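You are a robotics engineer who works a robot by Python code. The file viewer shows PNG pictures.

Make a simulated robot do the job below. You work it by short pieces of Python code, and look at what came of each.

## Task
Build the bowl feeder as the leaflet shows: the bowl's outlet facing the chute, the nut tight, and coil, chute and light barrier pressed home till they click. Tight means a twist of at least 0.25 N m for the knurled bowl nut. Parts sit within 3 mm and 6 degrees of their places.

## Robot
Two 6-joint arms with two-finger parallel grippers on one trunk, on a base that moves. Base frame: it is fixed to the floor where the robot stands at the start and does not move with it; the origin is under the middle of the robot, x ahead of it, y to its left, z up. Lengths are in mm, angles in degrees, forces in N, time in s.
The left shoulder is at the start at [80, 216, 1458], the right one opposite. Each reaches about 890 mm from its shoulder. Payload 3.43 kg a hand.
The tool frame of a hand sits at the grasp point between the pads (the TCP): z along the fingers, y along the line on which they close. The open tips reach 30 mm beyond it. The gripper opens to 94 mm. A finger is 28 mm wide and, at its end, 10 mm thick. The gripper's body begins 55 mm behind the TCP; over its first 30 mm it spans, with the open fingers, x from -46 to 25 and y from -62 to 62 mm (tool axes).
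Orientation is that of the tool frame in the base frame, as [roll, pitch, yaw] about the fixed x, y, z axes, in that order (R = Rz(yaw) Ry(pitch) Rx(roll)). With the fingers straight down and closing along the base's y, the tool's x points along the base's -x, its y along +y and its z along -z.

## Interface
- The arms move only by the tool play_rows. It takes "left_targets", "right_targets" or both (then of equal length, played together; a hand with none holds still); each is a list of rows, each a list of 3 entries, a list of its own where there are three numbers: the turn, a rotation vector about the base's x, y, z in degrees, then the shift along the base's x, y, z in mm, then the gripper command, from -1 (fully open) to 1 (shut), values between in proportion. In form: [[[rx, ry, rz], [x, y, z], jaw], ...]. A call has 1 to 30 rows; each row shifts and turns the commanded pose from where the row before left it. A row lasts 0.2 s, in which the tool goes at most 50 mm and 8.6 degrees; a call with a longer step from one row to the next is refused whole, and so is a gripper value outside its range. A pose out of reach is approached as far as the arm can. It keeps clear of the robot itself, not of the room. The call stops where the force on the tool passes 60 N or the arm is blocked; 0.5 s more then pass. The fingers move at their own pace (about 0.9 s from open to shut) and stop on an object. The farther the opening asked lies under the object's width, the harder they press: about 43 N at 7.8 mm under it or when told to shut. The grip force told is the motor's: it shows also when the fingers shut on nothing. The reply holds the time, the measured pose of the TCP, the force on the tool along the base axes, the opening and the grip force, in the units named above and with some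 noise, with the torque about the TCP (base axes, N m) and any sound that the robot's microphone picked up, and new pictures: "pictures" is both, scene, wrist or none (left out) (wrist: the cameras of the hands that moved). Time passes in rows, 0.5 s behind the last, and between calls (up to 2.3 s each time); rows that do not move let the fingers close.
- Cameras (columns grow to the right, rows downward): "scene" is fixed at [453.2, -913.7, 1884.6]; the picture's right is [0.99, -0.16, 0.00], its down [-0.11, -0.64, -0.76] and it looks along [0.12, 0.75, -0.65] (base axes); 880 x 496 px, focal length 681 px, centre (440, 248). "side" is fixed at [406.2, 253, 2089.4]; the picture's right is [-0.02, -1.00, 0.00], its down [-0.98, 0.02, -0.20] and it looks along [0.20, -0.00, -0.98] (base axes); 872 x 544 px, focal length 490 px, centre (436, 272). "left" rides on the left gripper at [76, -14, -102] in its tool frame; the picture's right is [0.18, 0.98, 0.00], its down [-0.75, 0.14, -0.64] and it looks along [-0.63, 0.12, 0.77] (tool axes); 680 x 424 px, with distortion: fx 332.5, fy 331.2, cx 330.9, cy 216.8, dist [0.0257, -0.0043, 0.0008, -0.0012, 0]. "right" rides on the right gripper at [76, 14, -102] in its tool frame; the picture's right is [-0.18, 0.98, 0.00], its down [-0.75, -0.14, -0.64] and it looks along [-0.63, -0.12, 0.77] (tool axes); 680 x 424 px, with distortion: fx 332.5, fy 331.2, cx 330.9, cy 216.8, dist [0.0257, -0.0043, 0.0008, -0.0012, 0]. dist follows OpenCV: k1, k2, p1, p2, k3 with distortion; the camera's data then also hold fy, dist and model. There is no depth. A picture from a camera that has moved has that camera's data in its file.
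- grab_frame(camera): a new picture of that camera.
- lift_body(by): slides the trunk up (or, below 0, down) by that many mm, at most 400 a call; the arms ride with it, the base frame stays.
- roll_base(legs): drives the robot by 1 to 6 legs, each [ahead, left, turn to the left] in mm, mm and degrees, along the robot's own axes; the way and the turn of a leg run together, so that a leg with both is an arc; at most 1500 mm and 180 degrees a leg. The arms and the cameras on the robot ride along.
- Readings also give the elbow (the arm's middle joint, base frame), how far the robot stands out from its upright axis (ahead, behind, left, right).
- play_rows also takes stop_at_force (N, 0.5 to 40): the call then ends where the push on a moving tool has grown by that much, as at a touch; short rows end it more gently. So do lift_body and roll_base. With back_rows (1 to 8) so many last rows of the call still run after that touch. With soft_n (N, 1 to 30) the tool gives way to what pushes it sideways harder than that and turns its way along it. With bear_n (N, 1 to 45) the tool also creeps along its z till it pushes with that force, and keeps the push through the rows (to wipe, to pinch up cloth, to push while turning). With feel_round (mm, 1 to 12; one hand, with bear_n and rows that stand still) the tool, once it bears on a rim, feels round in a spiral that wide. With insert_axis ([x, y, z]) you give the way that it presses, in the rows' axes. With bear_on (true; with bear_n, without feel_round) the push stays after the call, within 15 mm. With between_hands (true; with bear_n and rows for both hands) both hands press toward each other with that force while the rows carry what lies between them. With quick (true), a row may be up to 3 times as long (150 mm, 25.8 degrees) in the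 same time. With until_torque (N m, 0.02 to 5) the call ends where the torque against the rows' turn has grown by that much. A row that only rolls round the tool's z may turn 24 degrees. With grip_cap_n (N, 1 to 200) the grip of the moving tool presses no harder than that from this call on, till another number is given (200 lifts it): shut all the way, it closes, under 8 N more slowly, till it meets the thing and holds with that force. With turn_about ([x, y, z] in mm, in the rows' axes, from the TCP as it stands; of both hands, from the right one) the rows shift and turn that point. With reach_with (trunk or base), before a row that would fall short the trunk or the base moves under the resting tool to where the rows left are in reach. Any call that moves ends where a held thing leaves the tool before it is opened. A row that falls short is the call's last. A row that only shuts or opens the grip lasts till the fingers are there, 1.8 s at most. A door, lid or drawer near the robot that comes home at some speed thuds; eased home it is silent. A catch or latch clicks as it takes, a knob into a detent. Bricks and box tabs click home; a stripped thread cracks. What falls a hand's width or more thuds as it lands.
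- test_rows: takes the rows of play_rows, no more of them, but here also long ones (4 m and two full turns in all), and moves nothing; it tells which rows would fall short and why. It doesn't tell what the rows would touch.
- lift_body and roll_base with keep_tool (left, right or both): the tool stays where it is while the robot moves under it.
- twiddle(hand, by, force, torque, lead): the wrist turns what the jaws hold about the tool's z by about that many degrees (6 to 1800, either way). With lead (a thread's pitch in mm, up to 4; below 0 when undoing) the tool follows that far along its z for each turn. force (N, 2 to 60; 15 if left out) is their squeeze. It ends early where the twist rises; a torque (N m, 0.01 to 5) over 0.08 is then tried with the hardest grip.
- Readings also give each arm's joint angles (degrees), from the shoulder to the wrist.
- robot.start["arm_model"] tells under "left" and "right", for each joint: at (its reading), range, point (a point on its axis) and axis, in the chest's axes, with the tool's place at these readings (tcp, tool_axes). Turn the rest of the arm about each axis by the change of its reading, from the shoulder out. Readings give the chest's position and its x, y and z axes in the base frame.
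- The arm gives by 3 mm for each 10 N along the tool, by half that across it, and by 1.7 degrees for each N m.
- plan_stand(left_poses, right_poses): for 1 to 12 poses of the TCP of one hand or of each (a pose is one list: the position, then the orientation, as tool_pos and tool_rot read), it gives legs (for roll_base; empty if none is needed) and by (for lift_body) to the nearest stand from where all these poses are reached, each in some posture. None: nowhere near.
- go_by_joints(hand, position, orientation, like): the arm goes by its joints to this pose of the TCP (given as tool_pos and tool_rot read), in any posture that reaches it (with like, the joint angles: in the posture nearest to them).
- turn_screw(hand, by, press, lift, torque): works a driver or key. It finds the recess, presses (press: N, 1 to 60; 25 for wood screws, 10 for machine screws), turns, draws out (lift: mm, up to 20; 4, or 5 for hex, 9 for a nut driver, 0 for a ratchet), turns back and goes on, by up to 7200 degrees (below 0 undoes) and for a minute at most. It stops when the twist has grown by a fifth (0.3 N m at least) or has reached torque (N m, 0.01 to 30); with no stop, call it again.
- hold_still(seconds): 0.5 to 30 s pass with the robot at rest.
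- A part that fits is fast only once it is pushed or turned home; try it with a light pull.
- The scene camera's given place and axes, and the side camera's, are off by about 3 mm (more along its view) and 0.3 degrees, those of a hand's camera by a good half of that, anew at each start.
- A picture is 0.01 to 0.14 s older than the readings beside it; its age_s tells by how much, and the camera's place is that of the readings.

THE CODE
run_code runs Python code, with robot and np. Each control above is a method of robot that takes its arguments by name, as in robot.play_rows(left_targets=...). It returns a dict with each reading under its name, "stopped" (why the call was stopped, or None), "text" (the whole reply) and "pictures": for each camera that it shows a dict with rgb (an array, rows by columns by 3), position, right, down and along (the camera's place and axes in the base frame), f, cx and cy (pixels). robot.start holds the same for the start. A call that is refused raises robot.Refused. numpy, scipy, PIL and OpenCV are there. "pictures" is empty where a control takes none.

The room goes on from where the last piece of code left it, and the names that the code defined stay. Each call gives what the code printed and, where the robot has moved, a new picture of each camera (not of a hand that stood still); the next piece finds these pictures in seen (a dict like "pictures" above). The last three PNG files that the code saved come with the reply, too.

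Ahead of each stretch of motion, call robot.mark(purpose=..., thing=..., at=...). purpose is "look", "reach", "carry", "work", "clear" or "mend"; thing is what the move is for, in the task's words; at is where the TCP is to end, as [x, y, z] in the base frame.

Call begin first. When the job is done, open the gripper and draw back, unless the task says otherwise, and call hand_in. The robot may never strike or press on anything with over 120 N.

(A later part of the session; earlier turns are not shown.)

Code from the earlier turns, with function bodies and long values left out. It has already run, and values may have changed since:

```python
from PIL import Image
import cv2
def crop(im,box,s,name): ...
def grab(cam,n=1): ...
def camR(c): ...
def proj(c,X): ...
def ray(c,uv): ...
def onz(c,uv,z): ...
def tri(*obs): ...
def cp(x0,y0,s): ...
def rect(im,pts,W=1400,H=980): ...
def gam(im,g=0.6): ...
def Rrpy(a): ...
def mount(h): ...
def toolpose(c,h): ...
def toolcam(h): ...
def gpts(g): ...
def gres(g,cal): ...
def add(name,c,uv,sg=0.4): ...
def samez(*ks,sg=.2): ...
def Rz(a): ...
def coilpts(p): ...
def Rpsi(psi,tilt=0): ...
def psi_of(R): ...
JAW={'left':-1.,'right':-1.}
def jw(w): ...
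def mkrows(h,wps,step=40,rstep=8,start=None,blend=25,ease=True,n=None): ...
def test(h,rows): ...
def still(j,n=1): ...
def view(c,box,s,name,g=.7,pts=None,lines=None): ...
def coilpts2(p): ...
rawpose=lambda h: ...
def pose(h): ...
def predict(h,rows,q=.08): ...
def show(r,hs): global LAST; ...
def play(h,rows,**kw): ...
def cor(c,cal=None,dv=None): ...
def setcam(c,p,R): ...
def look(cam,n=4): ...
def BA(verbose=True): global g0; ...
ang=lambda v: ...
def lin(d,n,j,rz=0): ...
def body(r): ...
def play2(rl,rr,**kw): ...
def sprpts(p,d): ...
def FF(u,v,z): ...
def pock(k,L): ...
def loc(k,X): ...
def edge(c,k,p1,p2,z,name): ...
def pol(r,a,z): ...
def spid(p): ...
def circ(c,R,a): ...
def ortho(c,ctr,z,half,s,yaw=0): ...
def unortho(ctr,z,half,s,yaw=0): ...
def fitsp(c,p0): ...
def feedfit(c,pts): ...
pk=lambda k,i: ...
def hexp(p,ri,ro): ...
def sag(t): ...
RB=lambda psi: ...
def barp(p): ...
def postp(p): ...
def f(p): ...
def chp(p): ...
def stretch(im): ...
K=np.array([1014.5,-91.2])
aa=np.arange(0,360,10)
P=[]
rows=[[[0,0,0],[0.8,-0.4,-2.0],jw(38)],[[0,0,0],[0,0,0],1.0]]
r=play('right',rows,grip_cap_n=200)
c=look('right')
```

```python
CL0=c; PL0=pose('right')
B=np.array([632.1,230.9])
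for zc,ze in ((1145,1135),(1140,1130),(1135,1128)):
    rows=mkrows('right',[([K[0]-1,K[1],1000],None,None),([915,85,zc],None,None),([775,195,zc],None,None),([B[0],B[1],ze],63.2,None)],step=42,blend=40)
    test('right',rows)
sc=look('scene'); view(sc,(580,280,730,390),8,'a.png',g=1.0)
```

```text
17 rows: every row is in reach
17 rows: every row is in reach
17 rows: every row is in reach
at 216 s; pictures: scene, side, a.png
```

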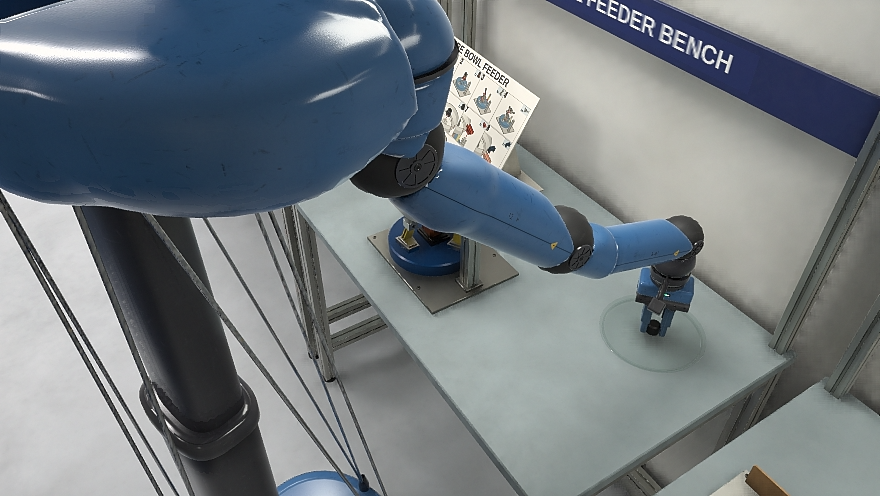

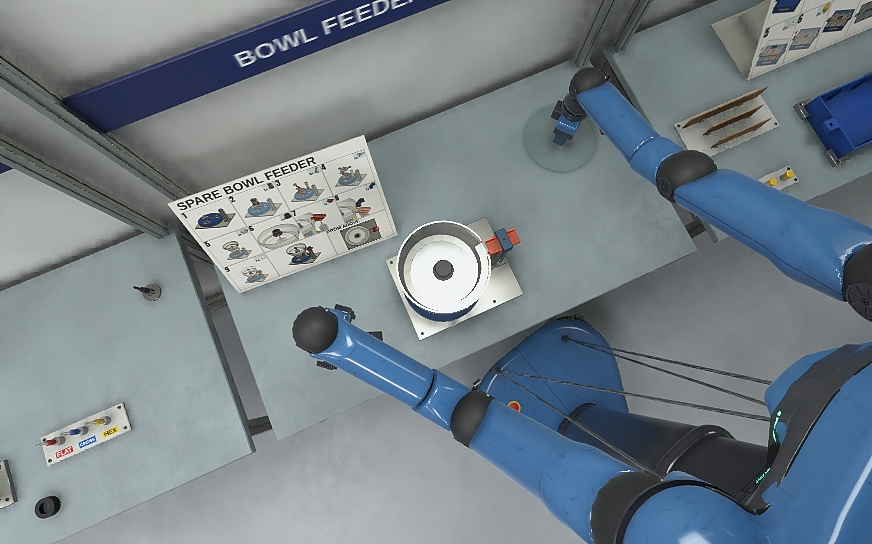

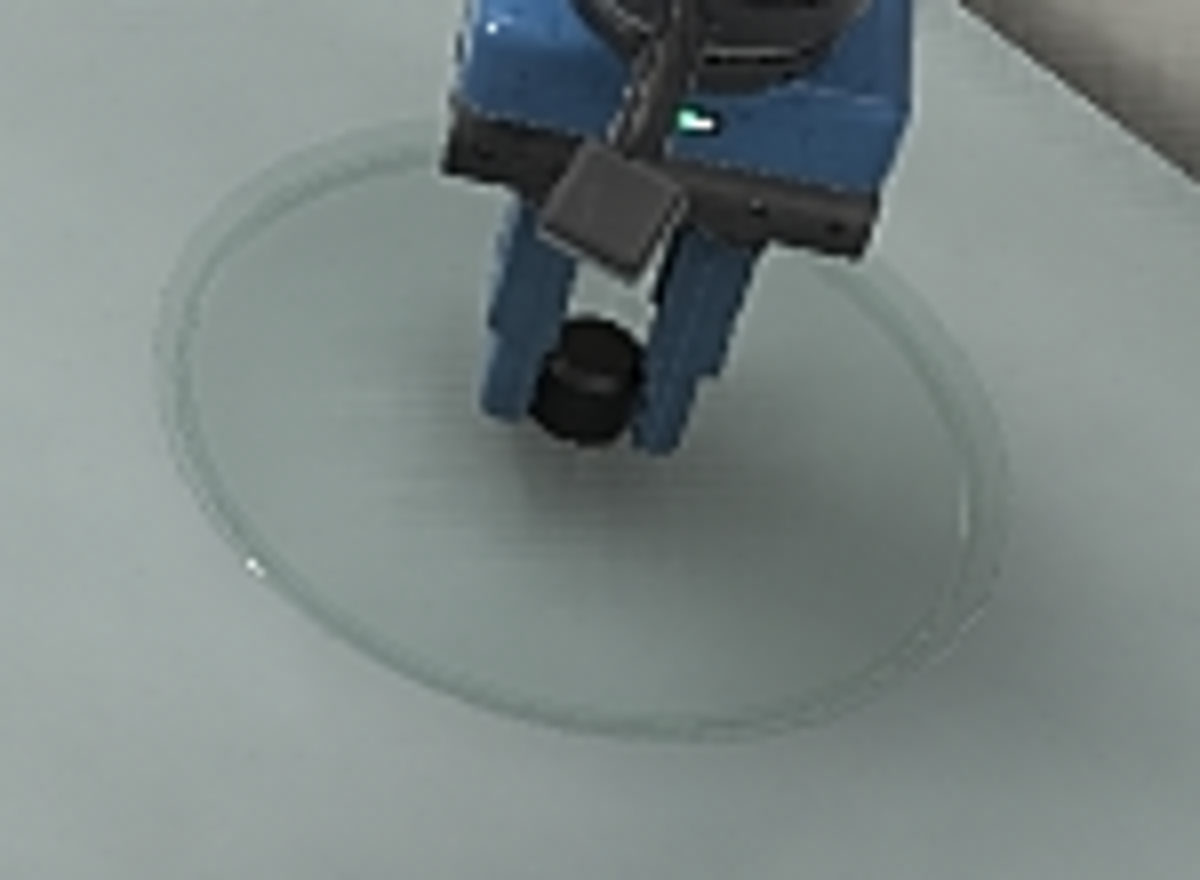

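```python
robot.mark(purpose='carry',thing='lid',at=[B[0],B[1],1111])
rows=mkrows('right',[([K[0]-1,K[1],1000],None,None),([915,85,1145],None,None),([775,195,1145],None,None),([B[0],B[1],1132],63.2,None)],step=40,blend=40)
assert 'every row' in test('right',rows)['text']
r=play('right',rows)
c=look('right'); CL1=c
p=pose('right')[0]
view(c,(0,0,680,424),2,'a.png',g=1.0,lines=[circ([B[0],B[1],1073],100,aa)],pts=[[*p[:2],p[2]-13.5]])
```

```text
18 rows: every row is in reach
right est [ 629.99  230.56 1131.18] psi 63.31 zax [-0.1   0.05] | pred [ 632.1  230.9 1132. ] cam [ 629.28  229.72 1131.46] read [ 630.7  231.4 1130.9] 
   F [-0.2, 1.1, -1.7] T [-0.02, 0.0, 0.01] w 24.6 g 43.6 q [-39.0, 37.9, 0.0, 75.4, 0.1, -113.3, 13.6]
t 219.9 stopped None chest [308.1, -190.8, 1507.5] ["right joints allow a turn about the tool's z of: [150.0, -180.0]"]
at 220 s; pictures: scene, right, side, a.png
```

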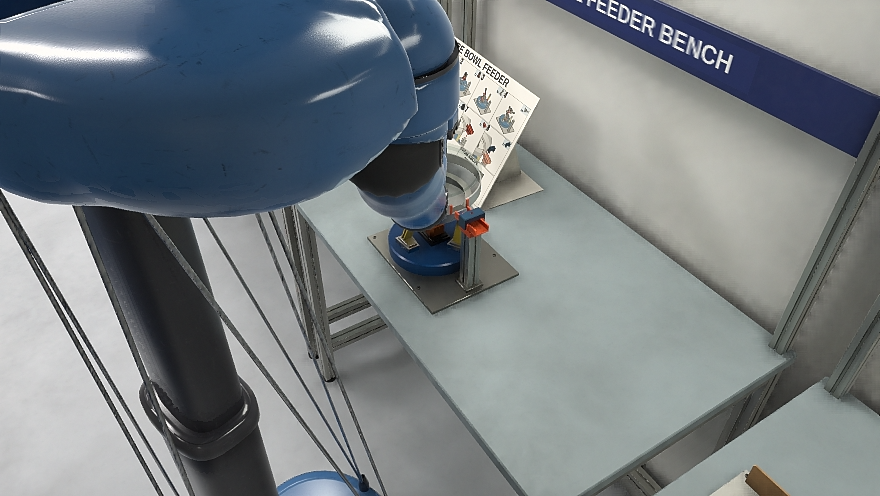

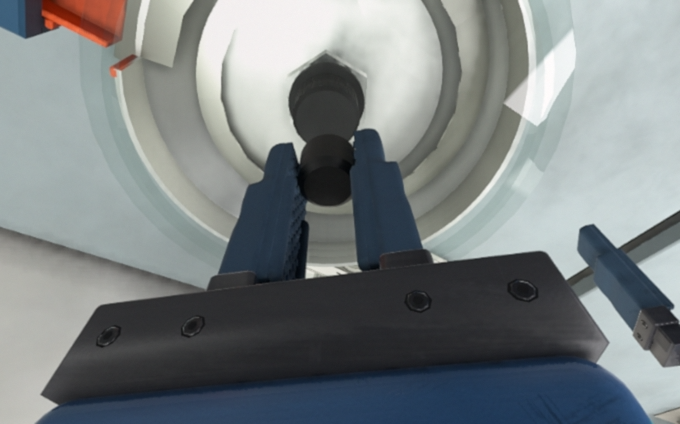

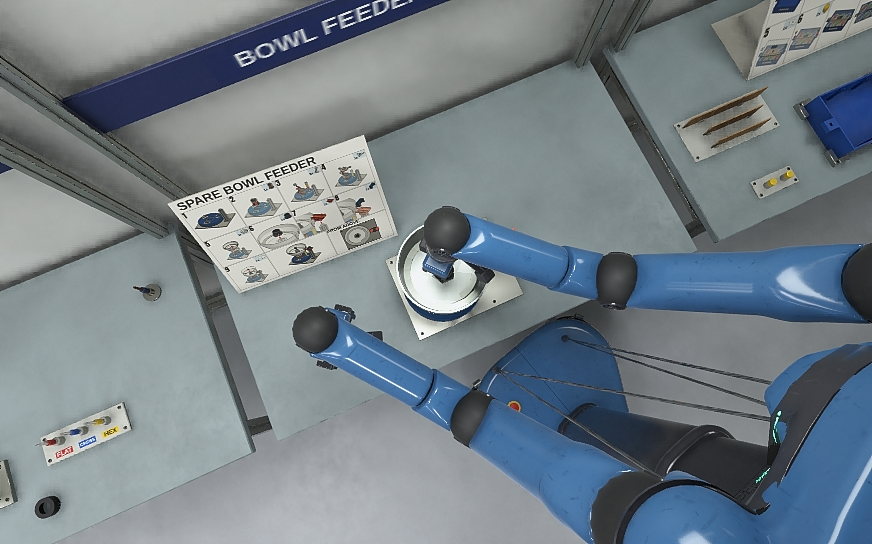

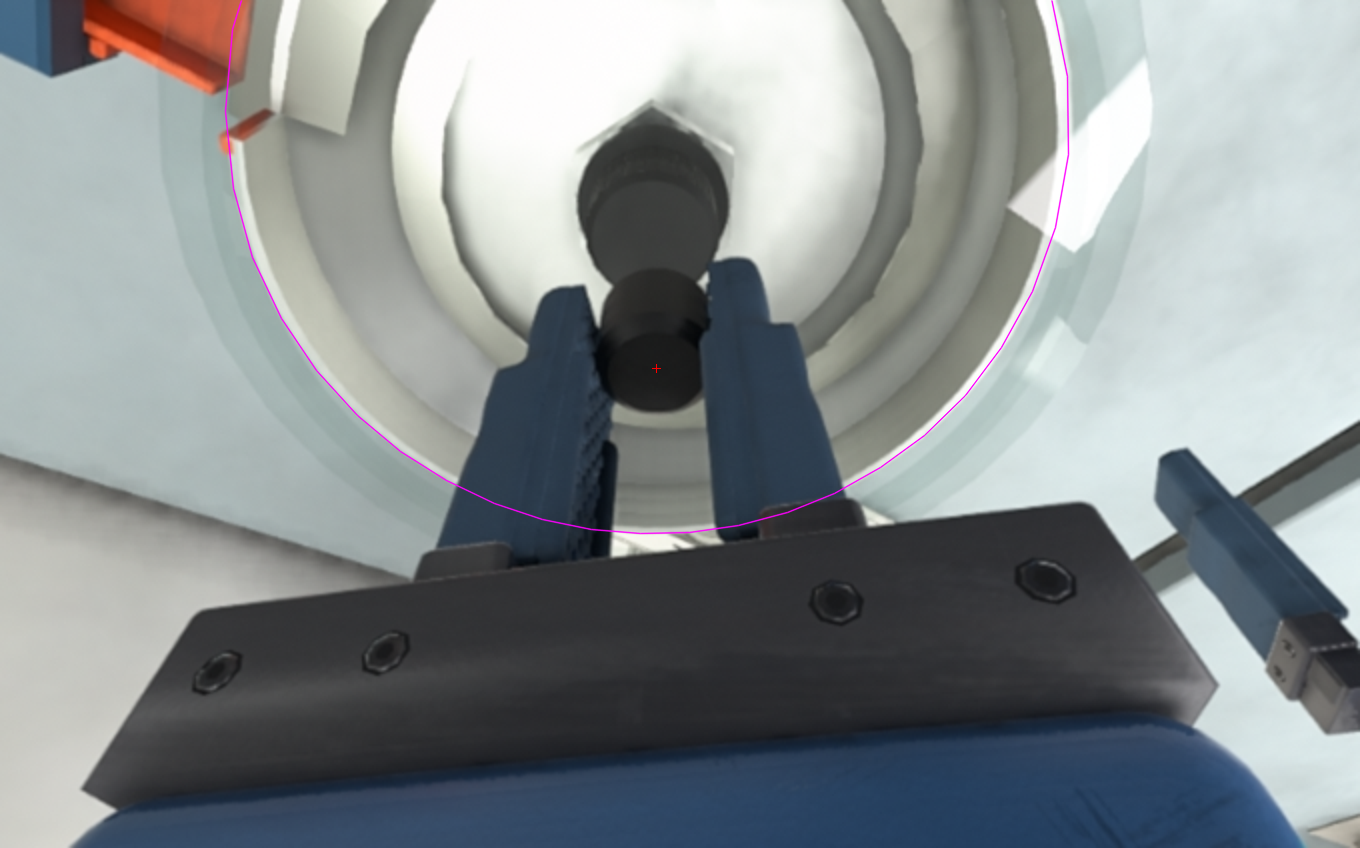

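```python
from scipy.ndimage import map_coordinates, gaussian_filter1d
def polar(c,ctr,z,rs,angs):
    cc=cor(c); out=[]
    for R_ in rs:
        uv=proj(cc,circ([ctr[0],ctr[1],z],R_,angs))
        out.append(np.stack([map_coordinates(c['rgb'][...,k].astype(float),[uv[:,1]-.5,uv[:,0]-.5],order=1,cval=0) for k in range(3)],-1))
    return np.array(out)
c=look('right',8)
rs=np.arange(85,112,.1); angs=np.arange(-70,200,.25)
A=polar(c,B,1073,rs,angs); zl=p[2]-(923.4-888)
A2=polar(c,p[:2],zl,rs,angs); A3=polar(CL0,PL0[0][:2],888,rs,angs)
im=np.vstack([A,A2,A3]); im=np.clip((im-110)*1.8,0,255).astype(np.uint8).copy()
for k in range(3):
    for R_ in (90,95,100,105):
        y=int(k*len(rs)+(R_-85)*10)
        for x in range(0,im.shape[1],40): im[y,x:x+4]=(255,0,0)
        cv2.putText(im,str(R_),(2,y),0,.4,(255,0,0))
for a in range(-60,200,30): cv2.putText(im,str(a),(int((a+70)*4),12),0,.4,(255,0,255))
Image.fromarray(im).save('a.png'); print(p)
```

```text
[ 629.99  230.56 1131.18]
at 220 s; pictures: a.png
```

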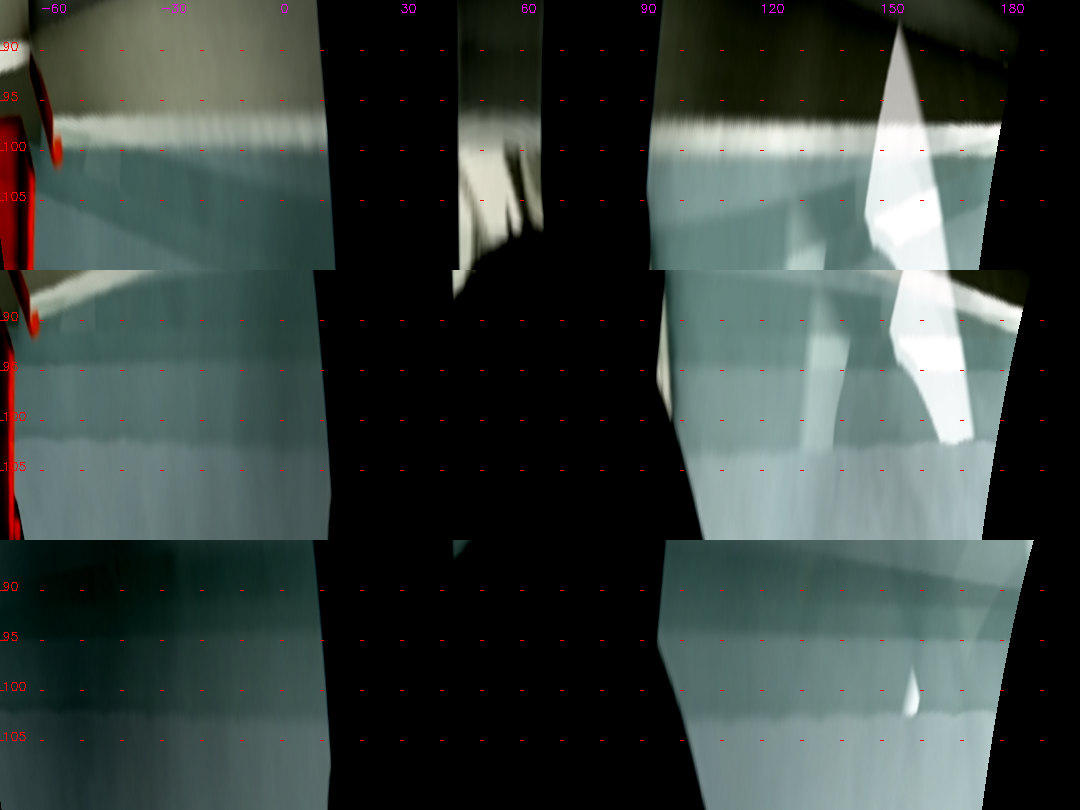

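```python
rows=[[[0,0,0],[1.1,0.15,-4],1.0],[[0,0,0],[0.9,0.1,-4],1.0]]+lin([0,0,-8],2,1.0)+lin([0,0,-9],6,1.0)
r=play('right',rows,stop_at_force=4)
c=look('right',8); p=pose('right')[0]
def strip(items,name='a.png',lo=110,k=1.8):
    im=np.vstack(items); im=np.clip((im-lo)*k,0,255).astype(np.uint8).copy()
    for j in range(len(items)):
        for R_ in (90,95,100,105):
            y=int(j*len(rs)+(R_-85)*10)
            for x in range(0,im.shape[1],40): im[y,x:x+4]=(255,0,0)
            cv2.putText(im,str(R_),(2,y),0,.4,(255,0,0))
    for a in range(-60,200,30): cv2.putText(im,str(a),(int((a+70)*4),12),0,.4,(255,0,255))
    Image.fromarray(im).save(name)
strip([polar(c,B,1073,rs,angs),polar(c,p[:2],p[2]-35.4,rs,angs)])
sc=look('scene'); view(sc,(420,120,520,250),8,'b.png',g=1.0)
```

```text
right est [ 634.22  232.48 1115.65] psi 63.29 zax [0.33 0.2 ] | pred [ 631.99  230.81 1106.18] cam [ 633.84  232.06 1116.62] read [ 634.6  232.9 1114.7] 
   F [-0.5, -0.3, -1.2] T [-0.02, 0.02, 0.01] w 24.6 g 42.9 q [-38.8, 37.4, 0.0, 73.4, -0.3, -110.6, 13.2]
t 221.7 stopped stopped in row 6 (right hand): the force on the tool changed by as much as was asked; the commanded pose now lies on the row's line, as far along as the tool got chest [307.5, -190.0, 1507.5] ["right joints allow a turn about the tool's z of: [150.0, -180.0]", "stopped in row 6 (right hand): the force on the tool changed by as much as was asked; the commanded pose now lies on the row's line, as far along as the tool got"]
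at 222 s; pictures: scene, right, side, a.png, b.png
```

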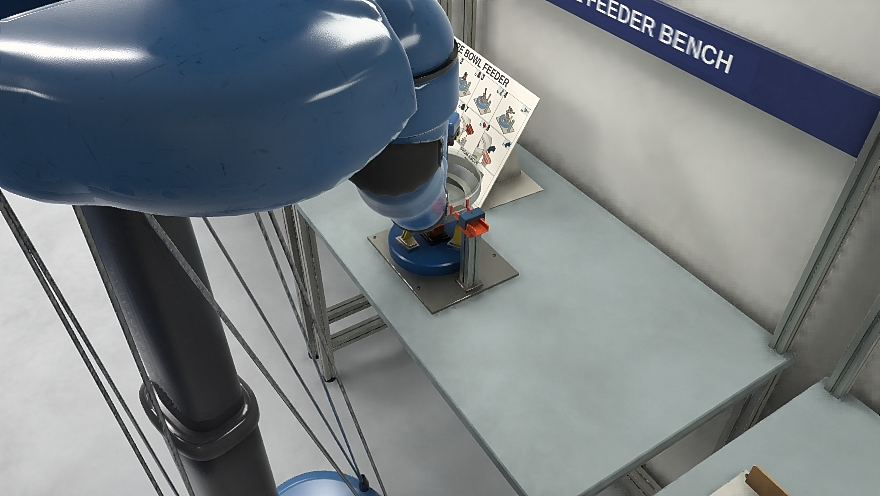

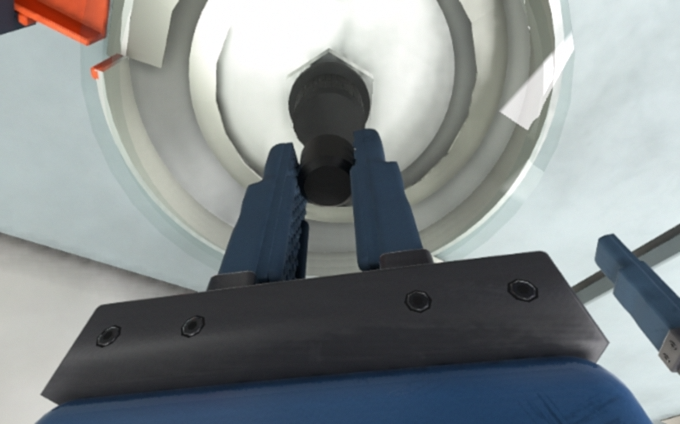

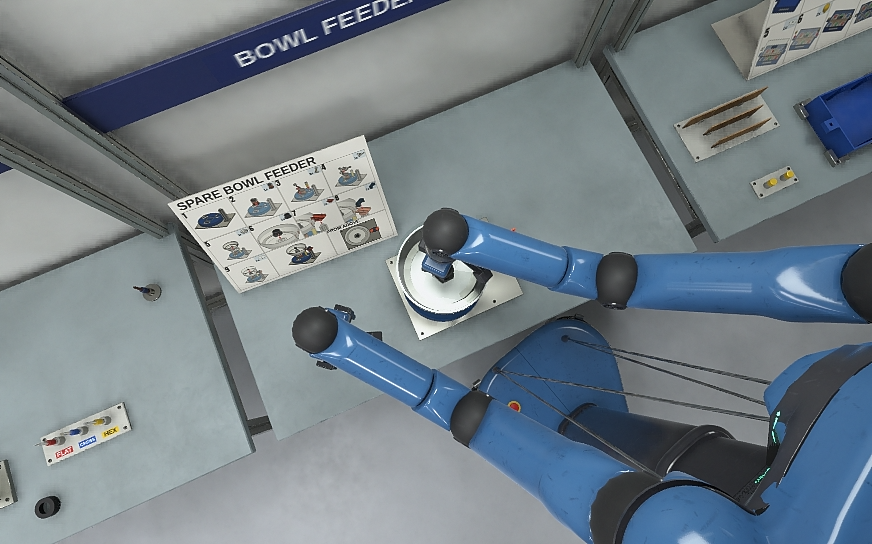

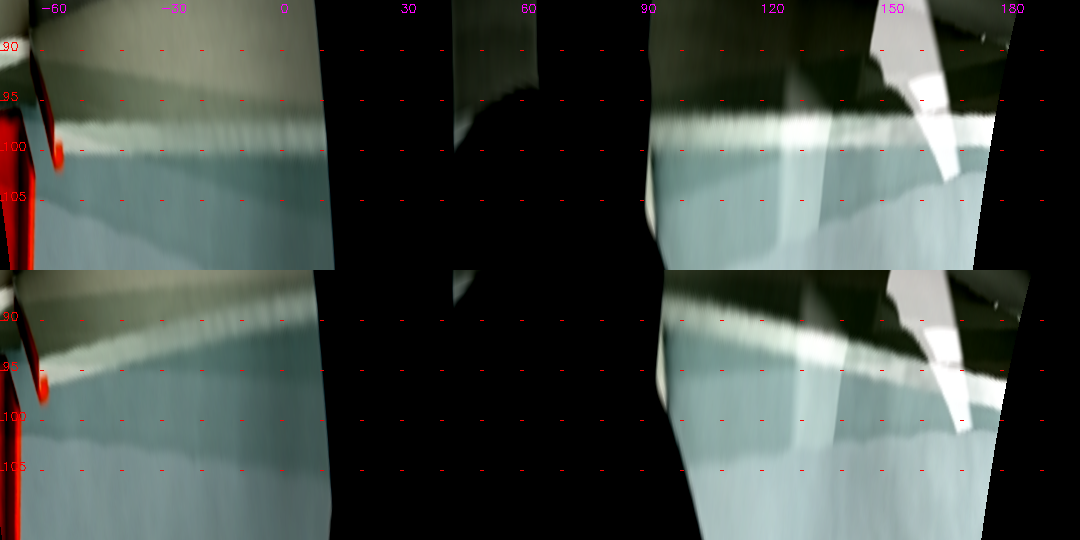

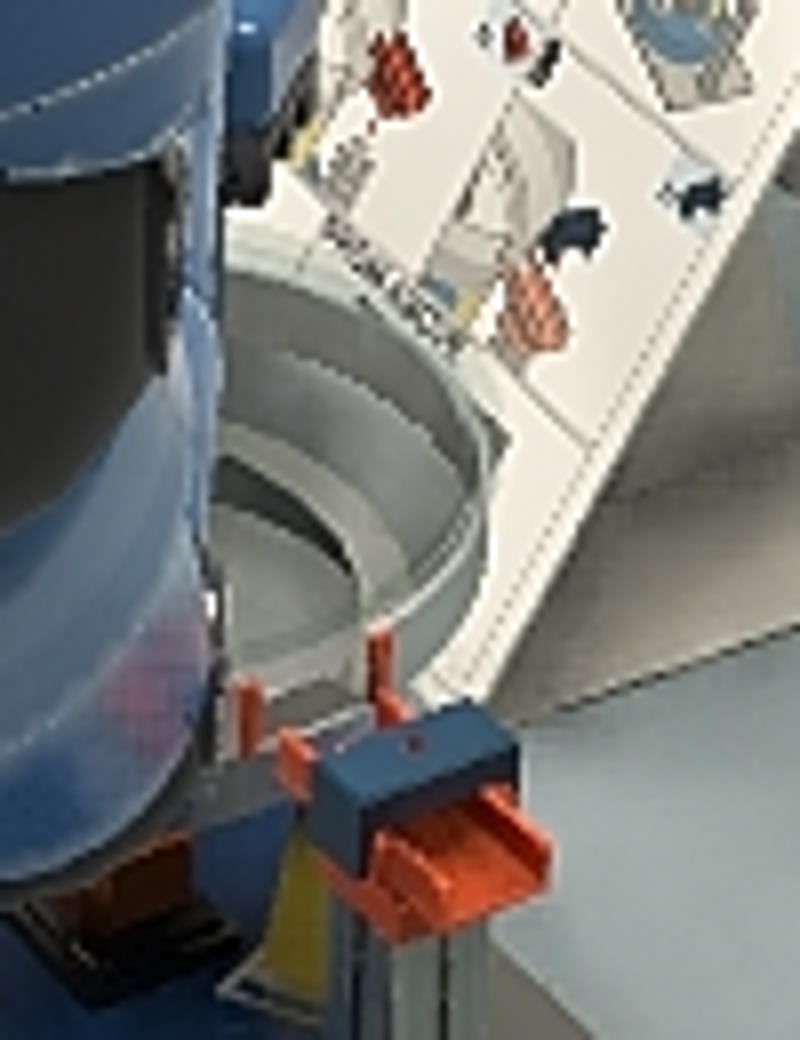

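```python
rows=[[[0,0,0],[-1.0,-1.0,0],1.0],[[0,0,0],[-0.9,-0.9,0],1.0]]+lin([0,0,-10.5],7,1.0)
r=play('right',rows,stop_at_force=5)
c=look('right',8); p=pose('right')[0]
strip([polar(c,B,1073,rs,angs),polar(c,p[:2],p[2]-35.4,rs,angs),polar(c,B,1075.5,rs,angs)])
sc=look('scene'); view(sc,(420,120,520,250),8,'b.png',g=1.0)
```

```text
right est [ 632.94  230.06 1110.49] psi 63.25 zax [-0.17 -0.04] | pred [ 632.32  230.58 1105.15] cam [ 633.09  230.12 1109.9 ] read [ 632.8  230.  1111.1] 
   F [0.5, 0.3, -0.1] T [0.08, -0.04, 0.0] w 24.6 g 43.6 q [-38.7, 37.0, 0.0, 73.2, 0.1, -110.2, 13.3]
t 224.0 stopped stopped in row 9 (right hand): the force on the tool changed by as much as was asked; the commanded pose now lies on the row's line, as far along as the tool got chest [307.7, -190.4, 1507.5] ["right joints allow a turn about the tool's z of: [150.0, -180.0]", "stopped in row 9 (right hand): the force on the tool changed by as much as was asked; the commanded pose now lies on the row's line, as far along as the tool got"]
at 224 s; pictures: scene, right, side, a.png, b.png
```

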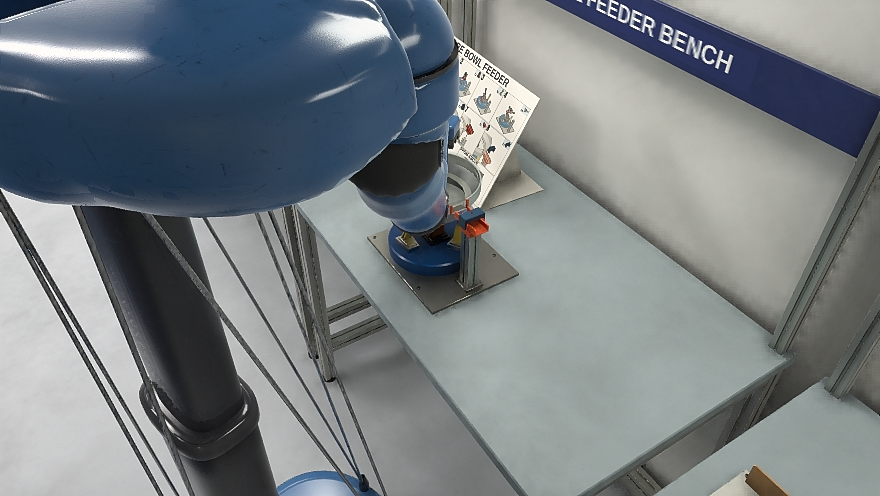

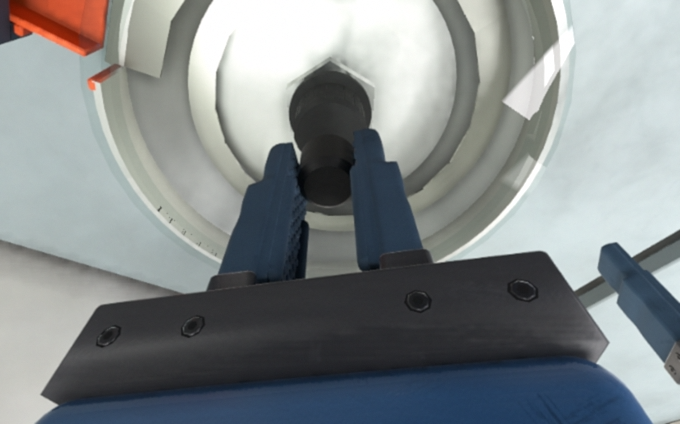

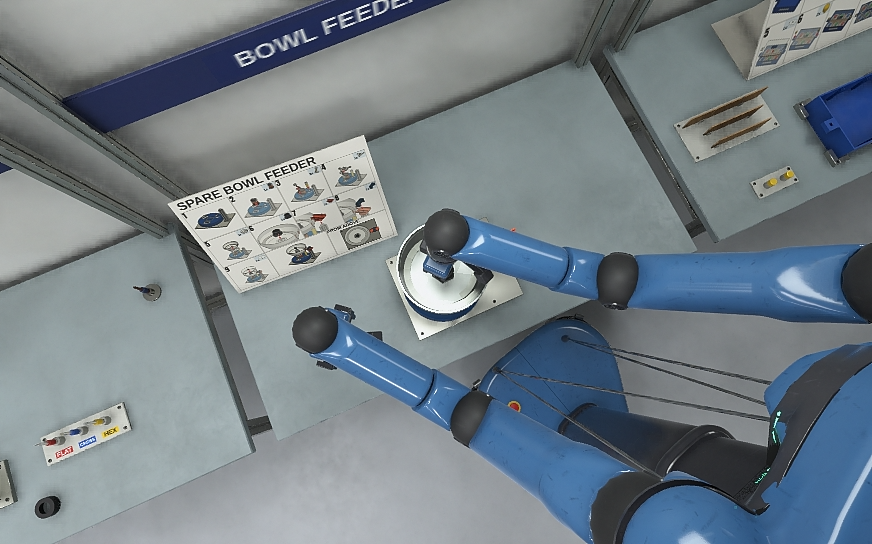

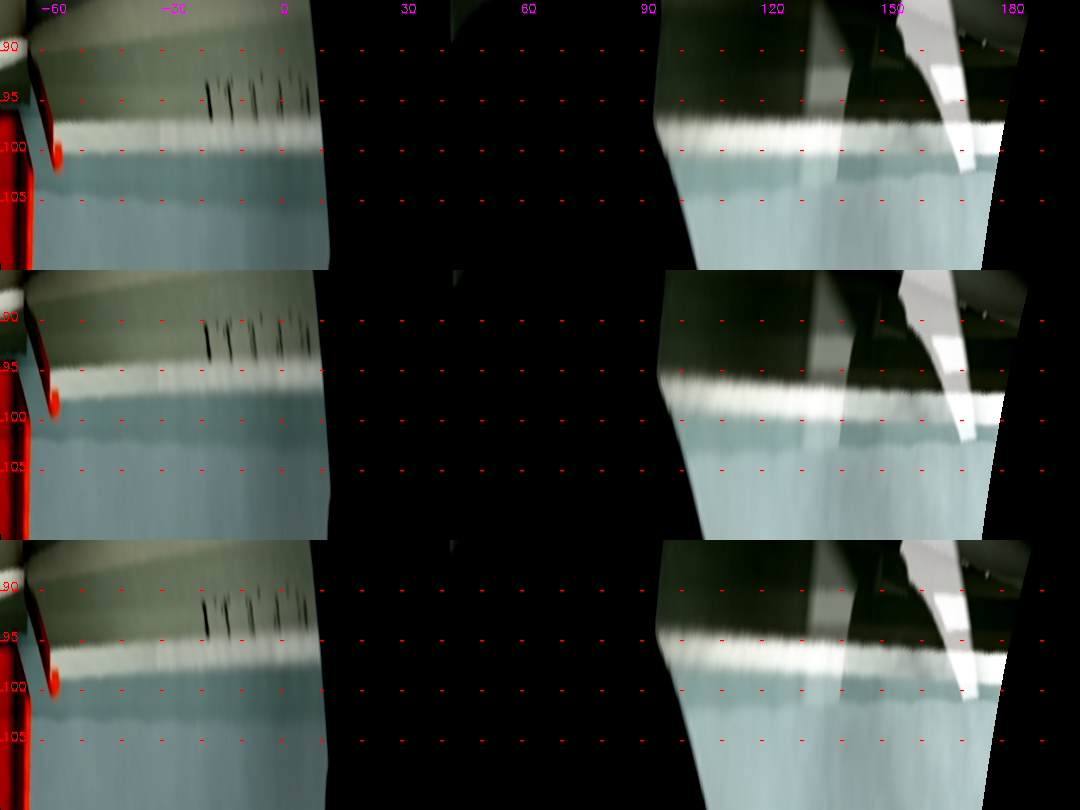

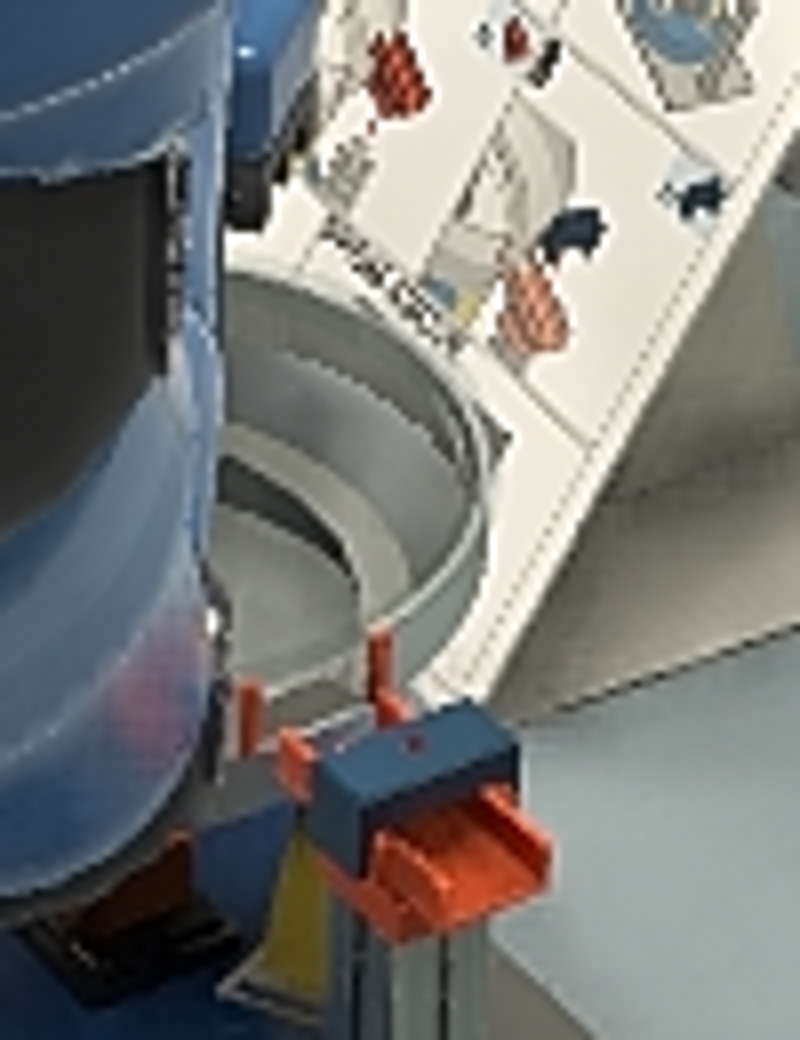

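```python
robot.mark(purpose='clear',thing='lid',at=[870,125,1160])
p=pose('right')[0]
op=[[[0,0,0],[0,0,0],jw(55)]]
JAW['right']=jw(55)
rows=mkrows('right',[([p[0]+1,p[1]+3,1146],None,jw(70)),([760,210,1156],None,-1),([870,125,1160],None,-1)],step=36,blend=10)
t=test('right',op+rows); print(np.round([r_[1] for r_ in rows],1))
if 'every row' in t['text']:
    r=play('right',op+rows)
    s_=look('side',8); sc=look('scene',8)
    view(s_,(375,200,535,350),7,'a.png',g=1.0,pts=[[B[0],B[1],1097]])
    view(sc,(360,120,530,320),5,'b.png',g=1.0)
else: JAW['right']=1.0
```

```text
11 rows: every row is in reach
[[  0.5   1.5  17.2]
 [ 15.3  -1.2  19.4]
 [ 33.5  -6.1   2.7]
 [ 32.5  -5.9   2.6]
 [ 33.5  -6.1   2.7]
 [ 29.2 -15.6   1.6]
 [ 26.1 -20.2   0.9]
 [ 26.9 -20.8   1. ]
 [ 26.1 -20.2   0.9]
 [ 13.5 -10.4   0.5]]
right est [ 869.94  125.09 1160.44] psi 63.27 zax [0.05 0.14] | pred [ 870.  125. 1160.] cam [ 869.49  124.79 1160.87] read [ 870.3  125.5 1160.6] 
   F [-0.5, 0.3, 0.1] T [0.01, -0.01, -0.01] w 91.9 g 0.0 q [-12.2, 41.5, 0.0, 74.1, 0.0, -115.2, -13.2]
t 227.1 stopped None chest [307.5, -190.8, 1507.5] ["right joints allow a turn about the tool's z of: [0.0, 0.0]"]
at 227 s; pictures: scene, right, side, a.png, b.png
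```

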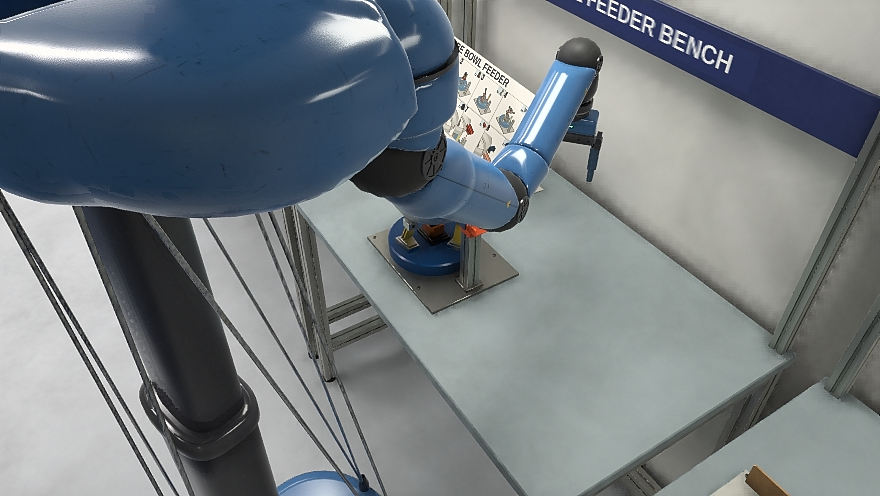

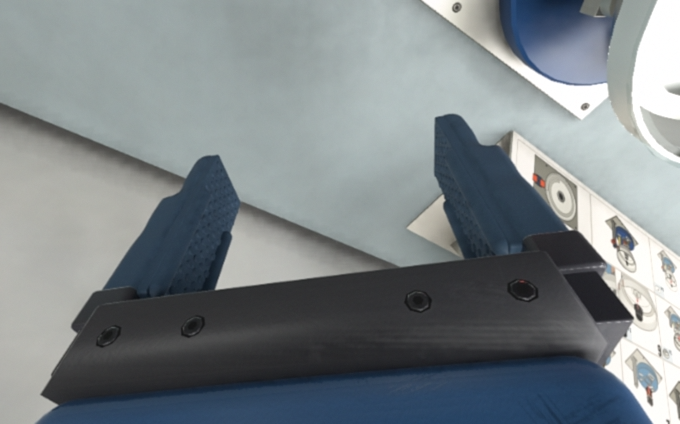

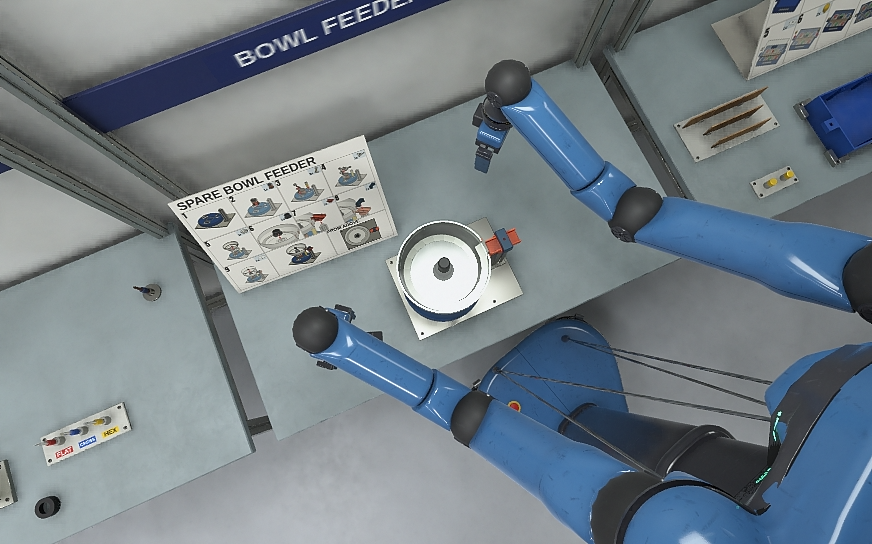

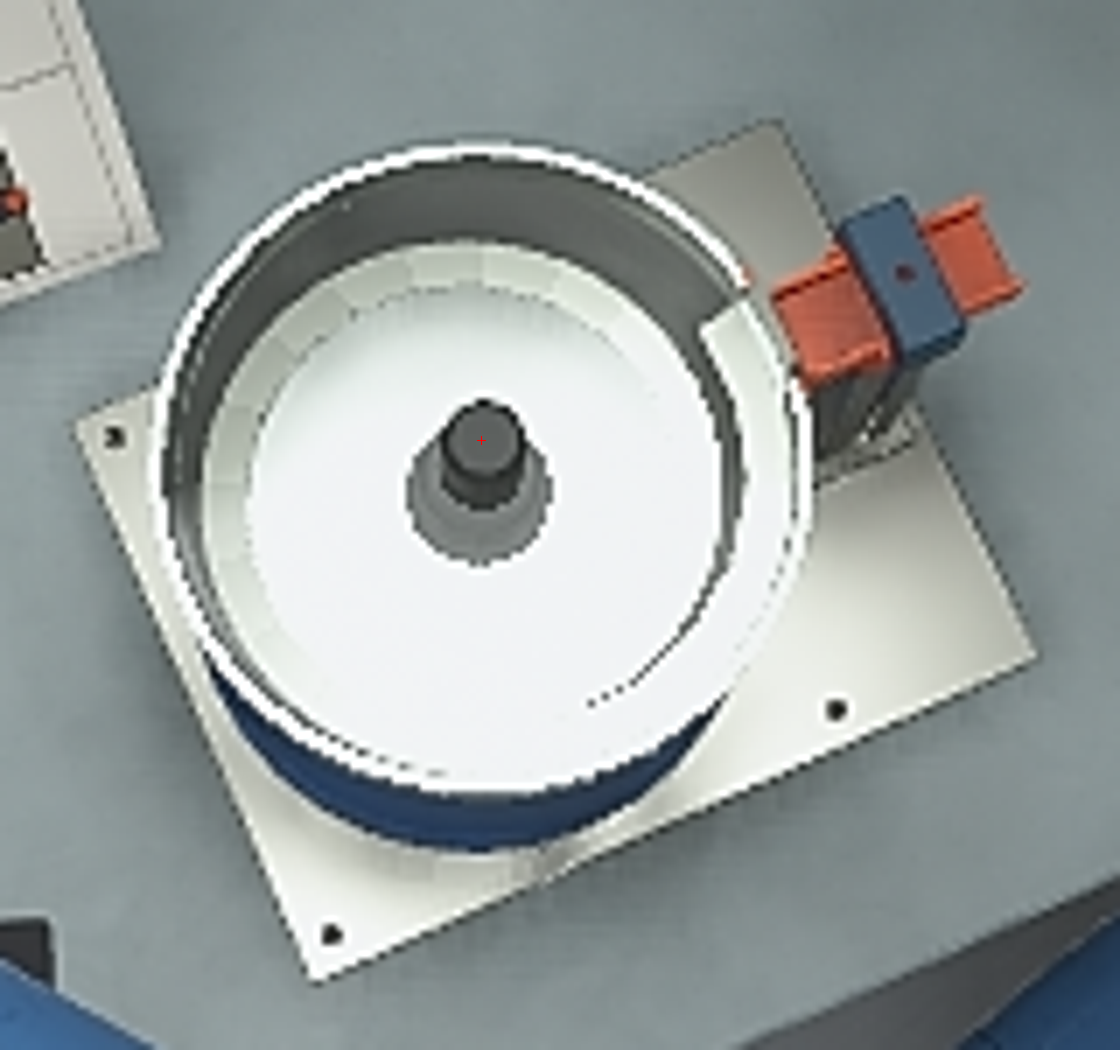

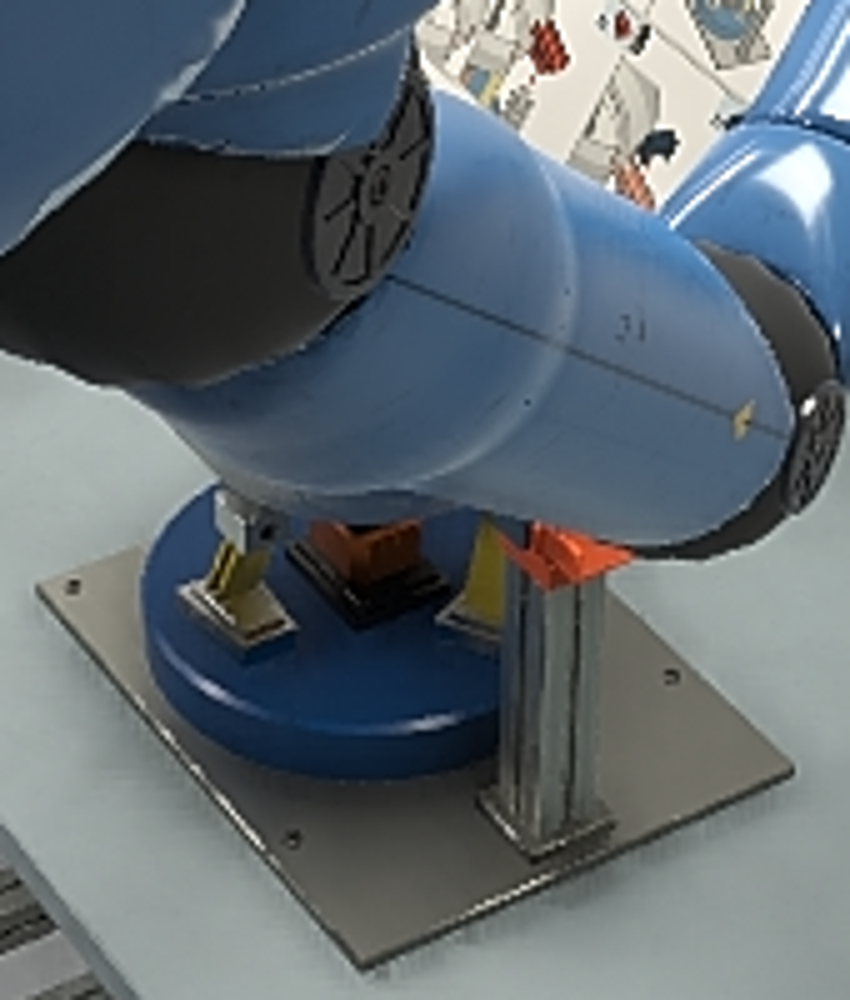

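```python
cl=look('left',6); cr=look('right',6)
a5=np.arange(0,360,4)
view(cl,(0,0,680,424),2,'a.png',g=1.0)
view(cr,(560,0,680,190),6,'b.png',g=1.3,pts=circ([B[0],B[1],1075],102,np.arange(-20,100,8)))
view(s_,(160,125,410,300),5,'c.png',g=1.0)
print(onz(cor(s_),np.array([375+483/7,200+441/7]),1097))
```

```text
[ 632.07  230.57 1097.  ]
at 227 s; pictures: a.png, b.png, c.png
```

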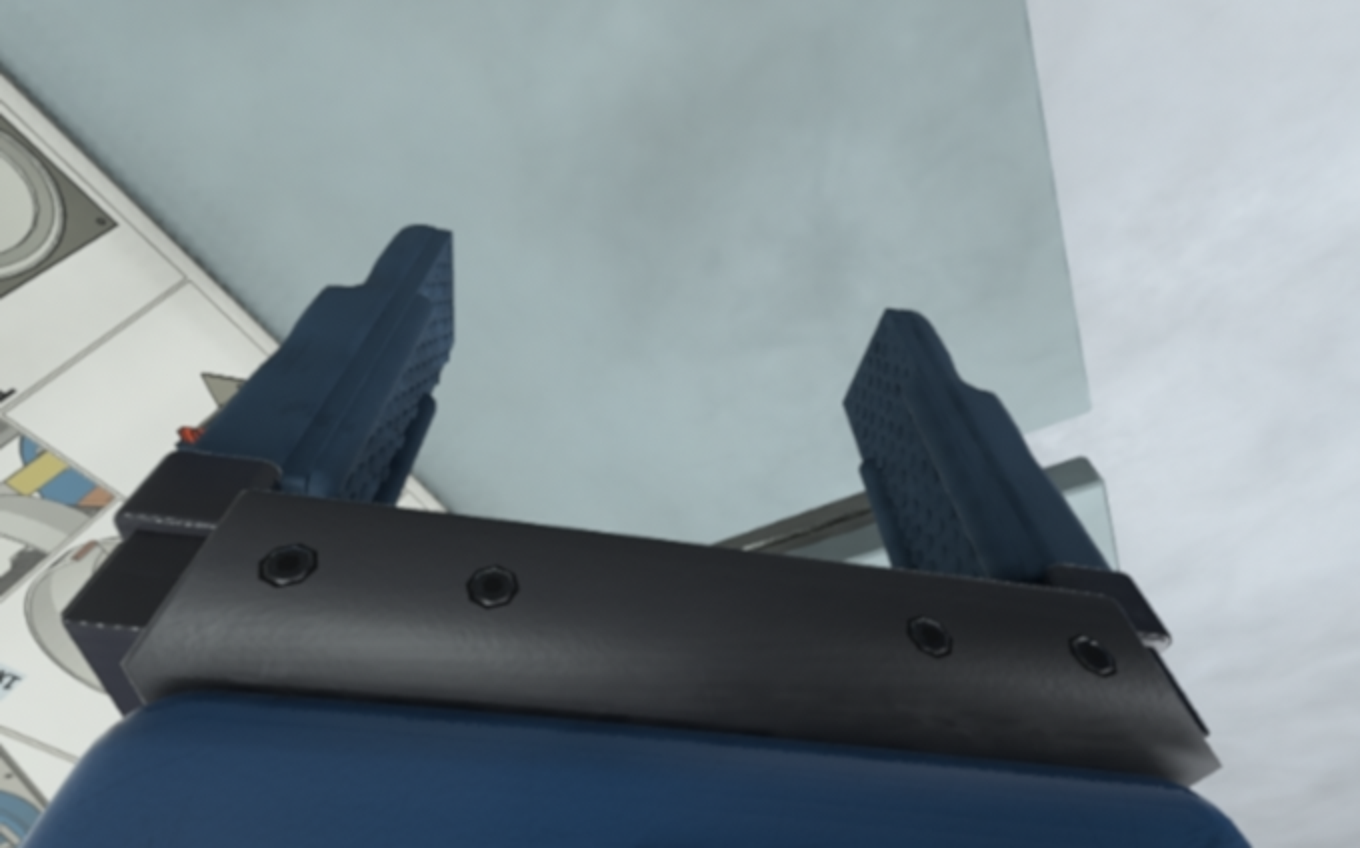

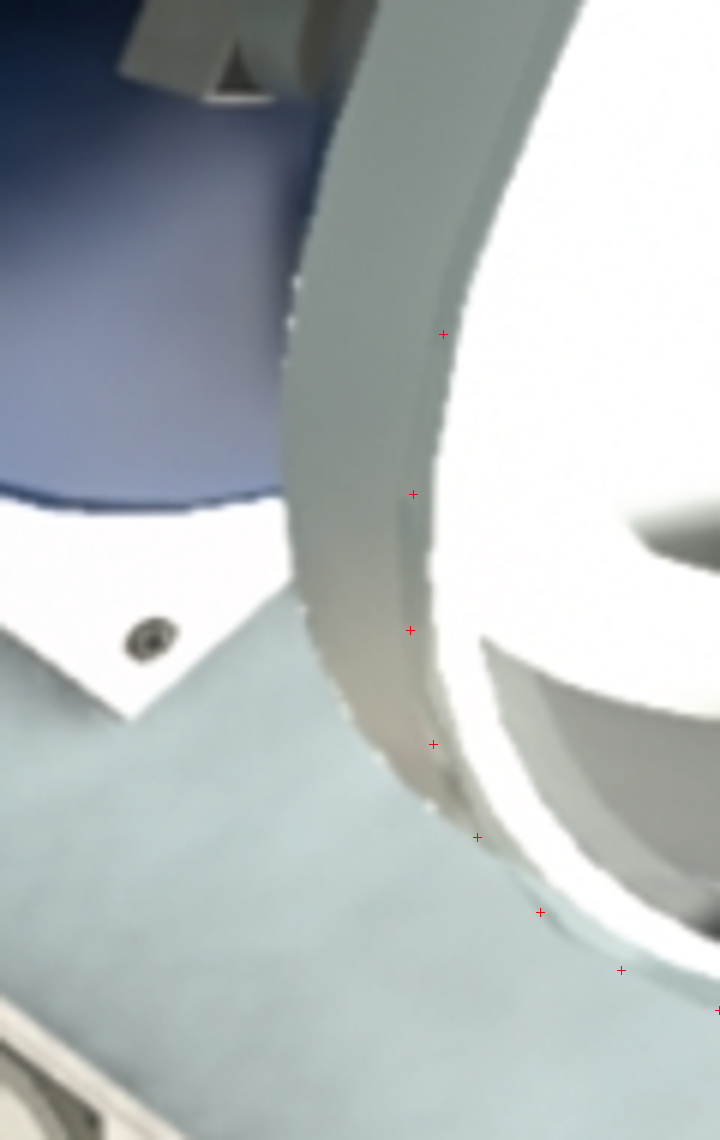

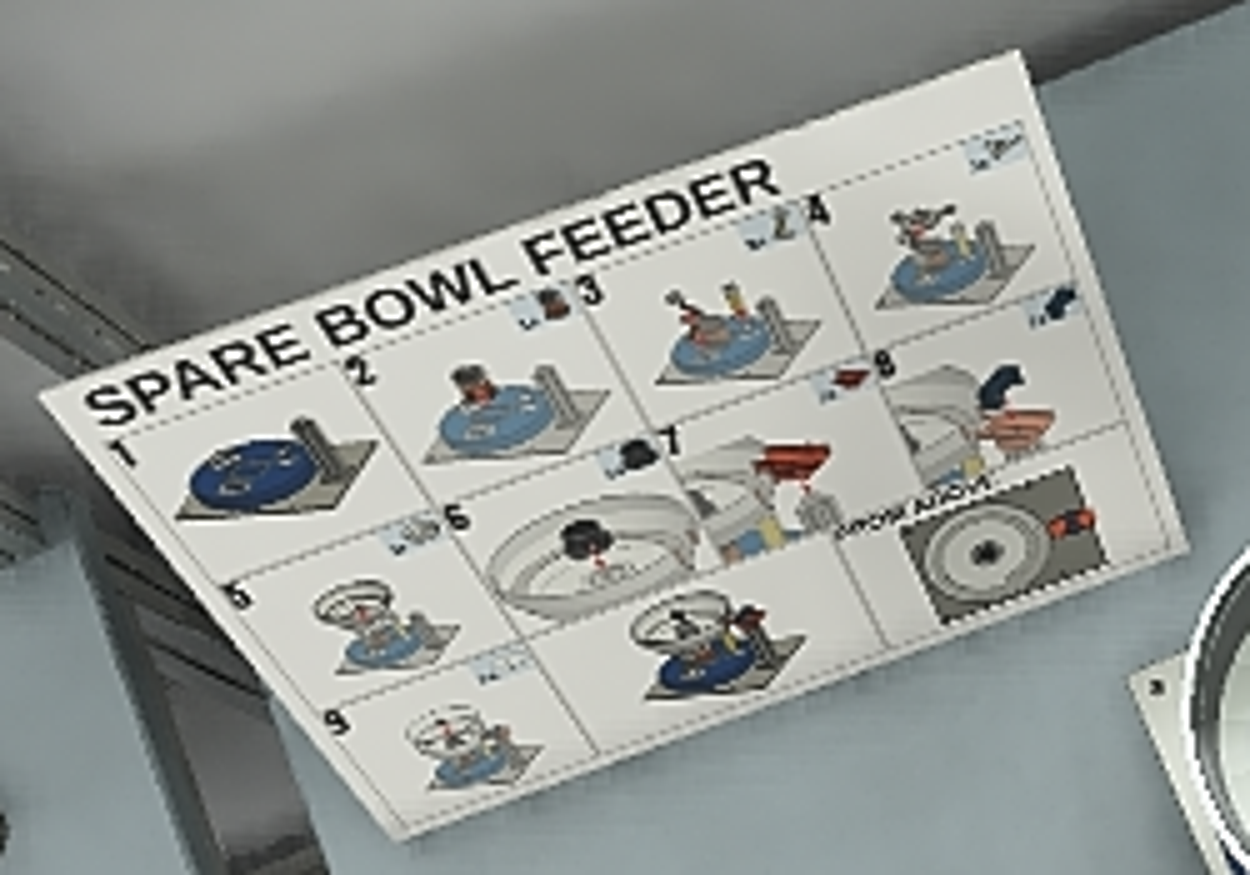

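Request:
hand_in()

```text
Handed in.
```

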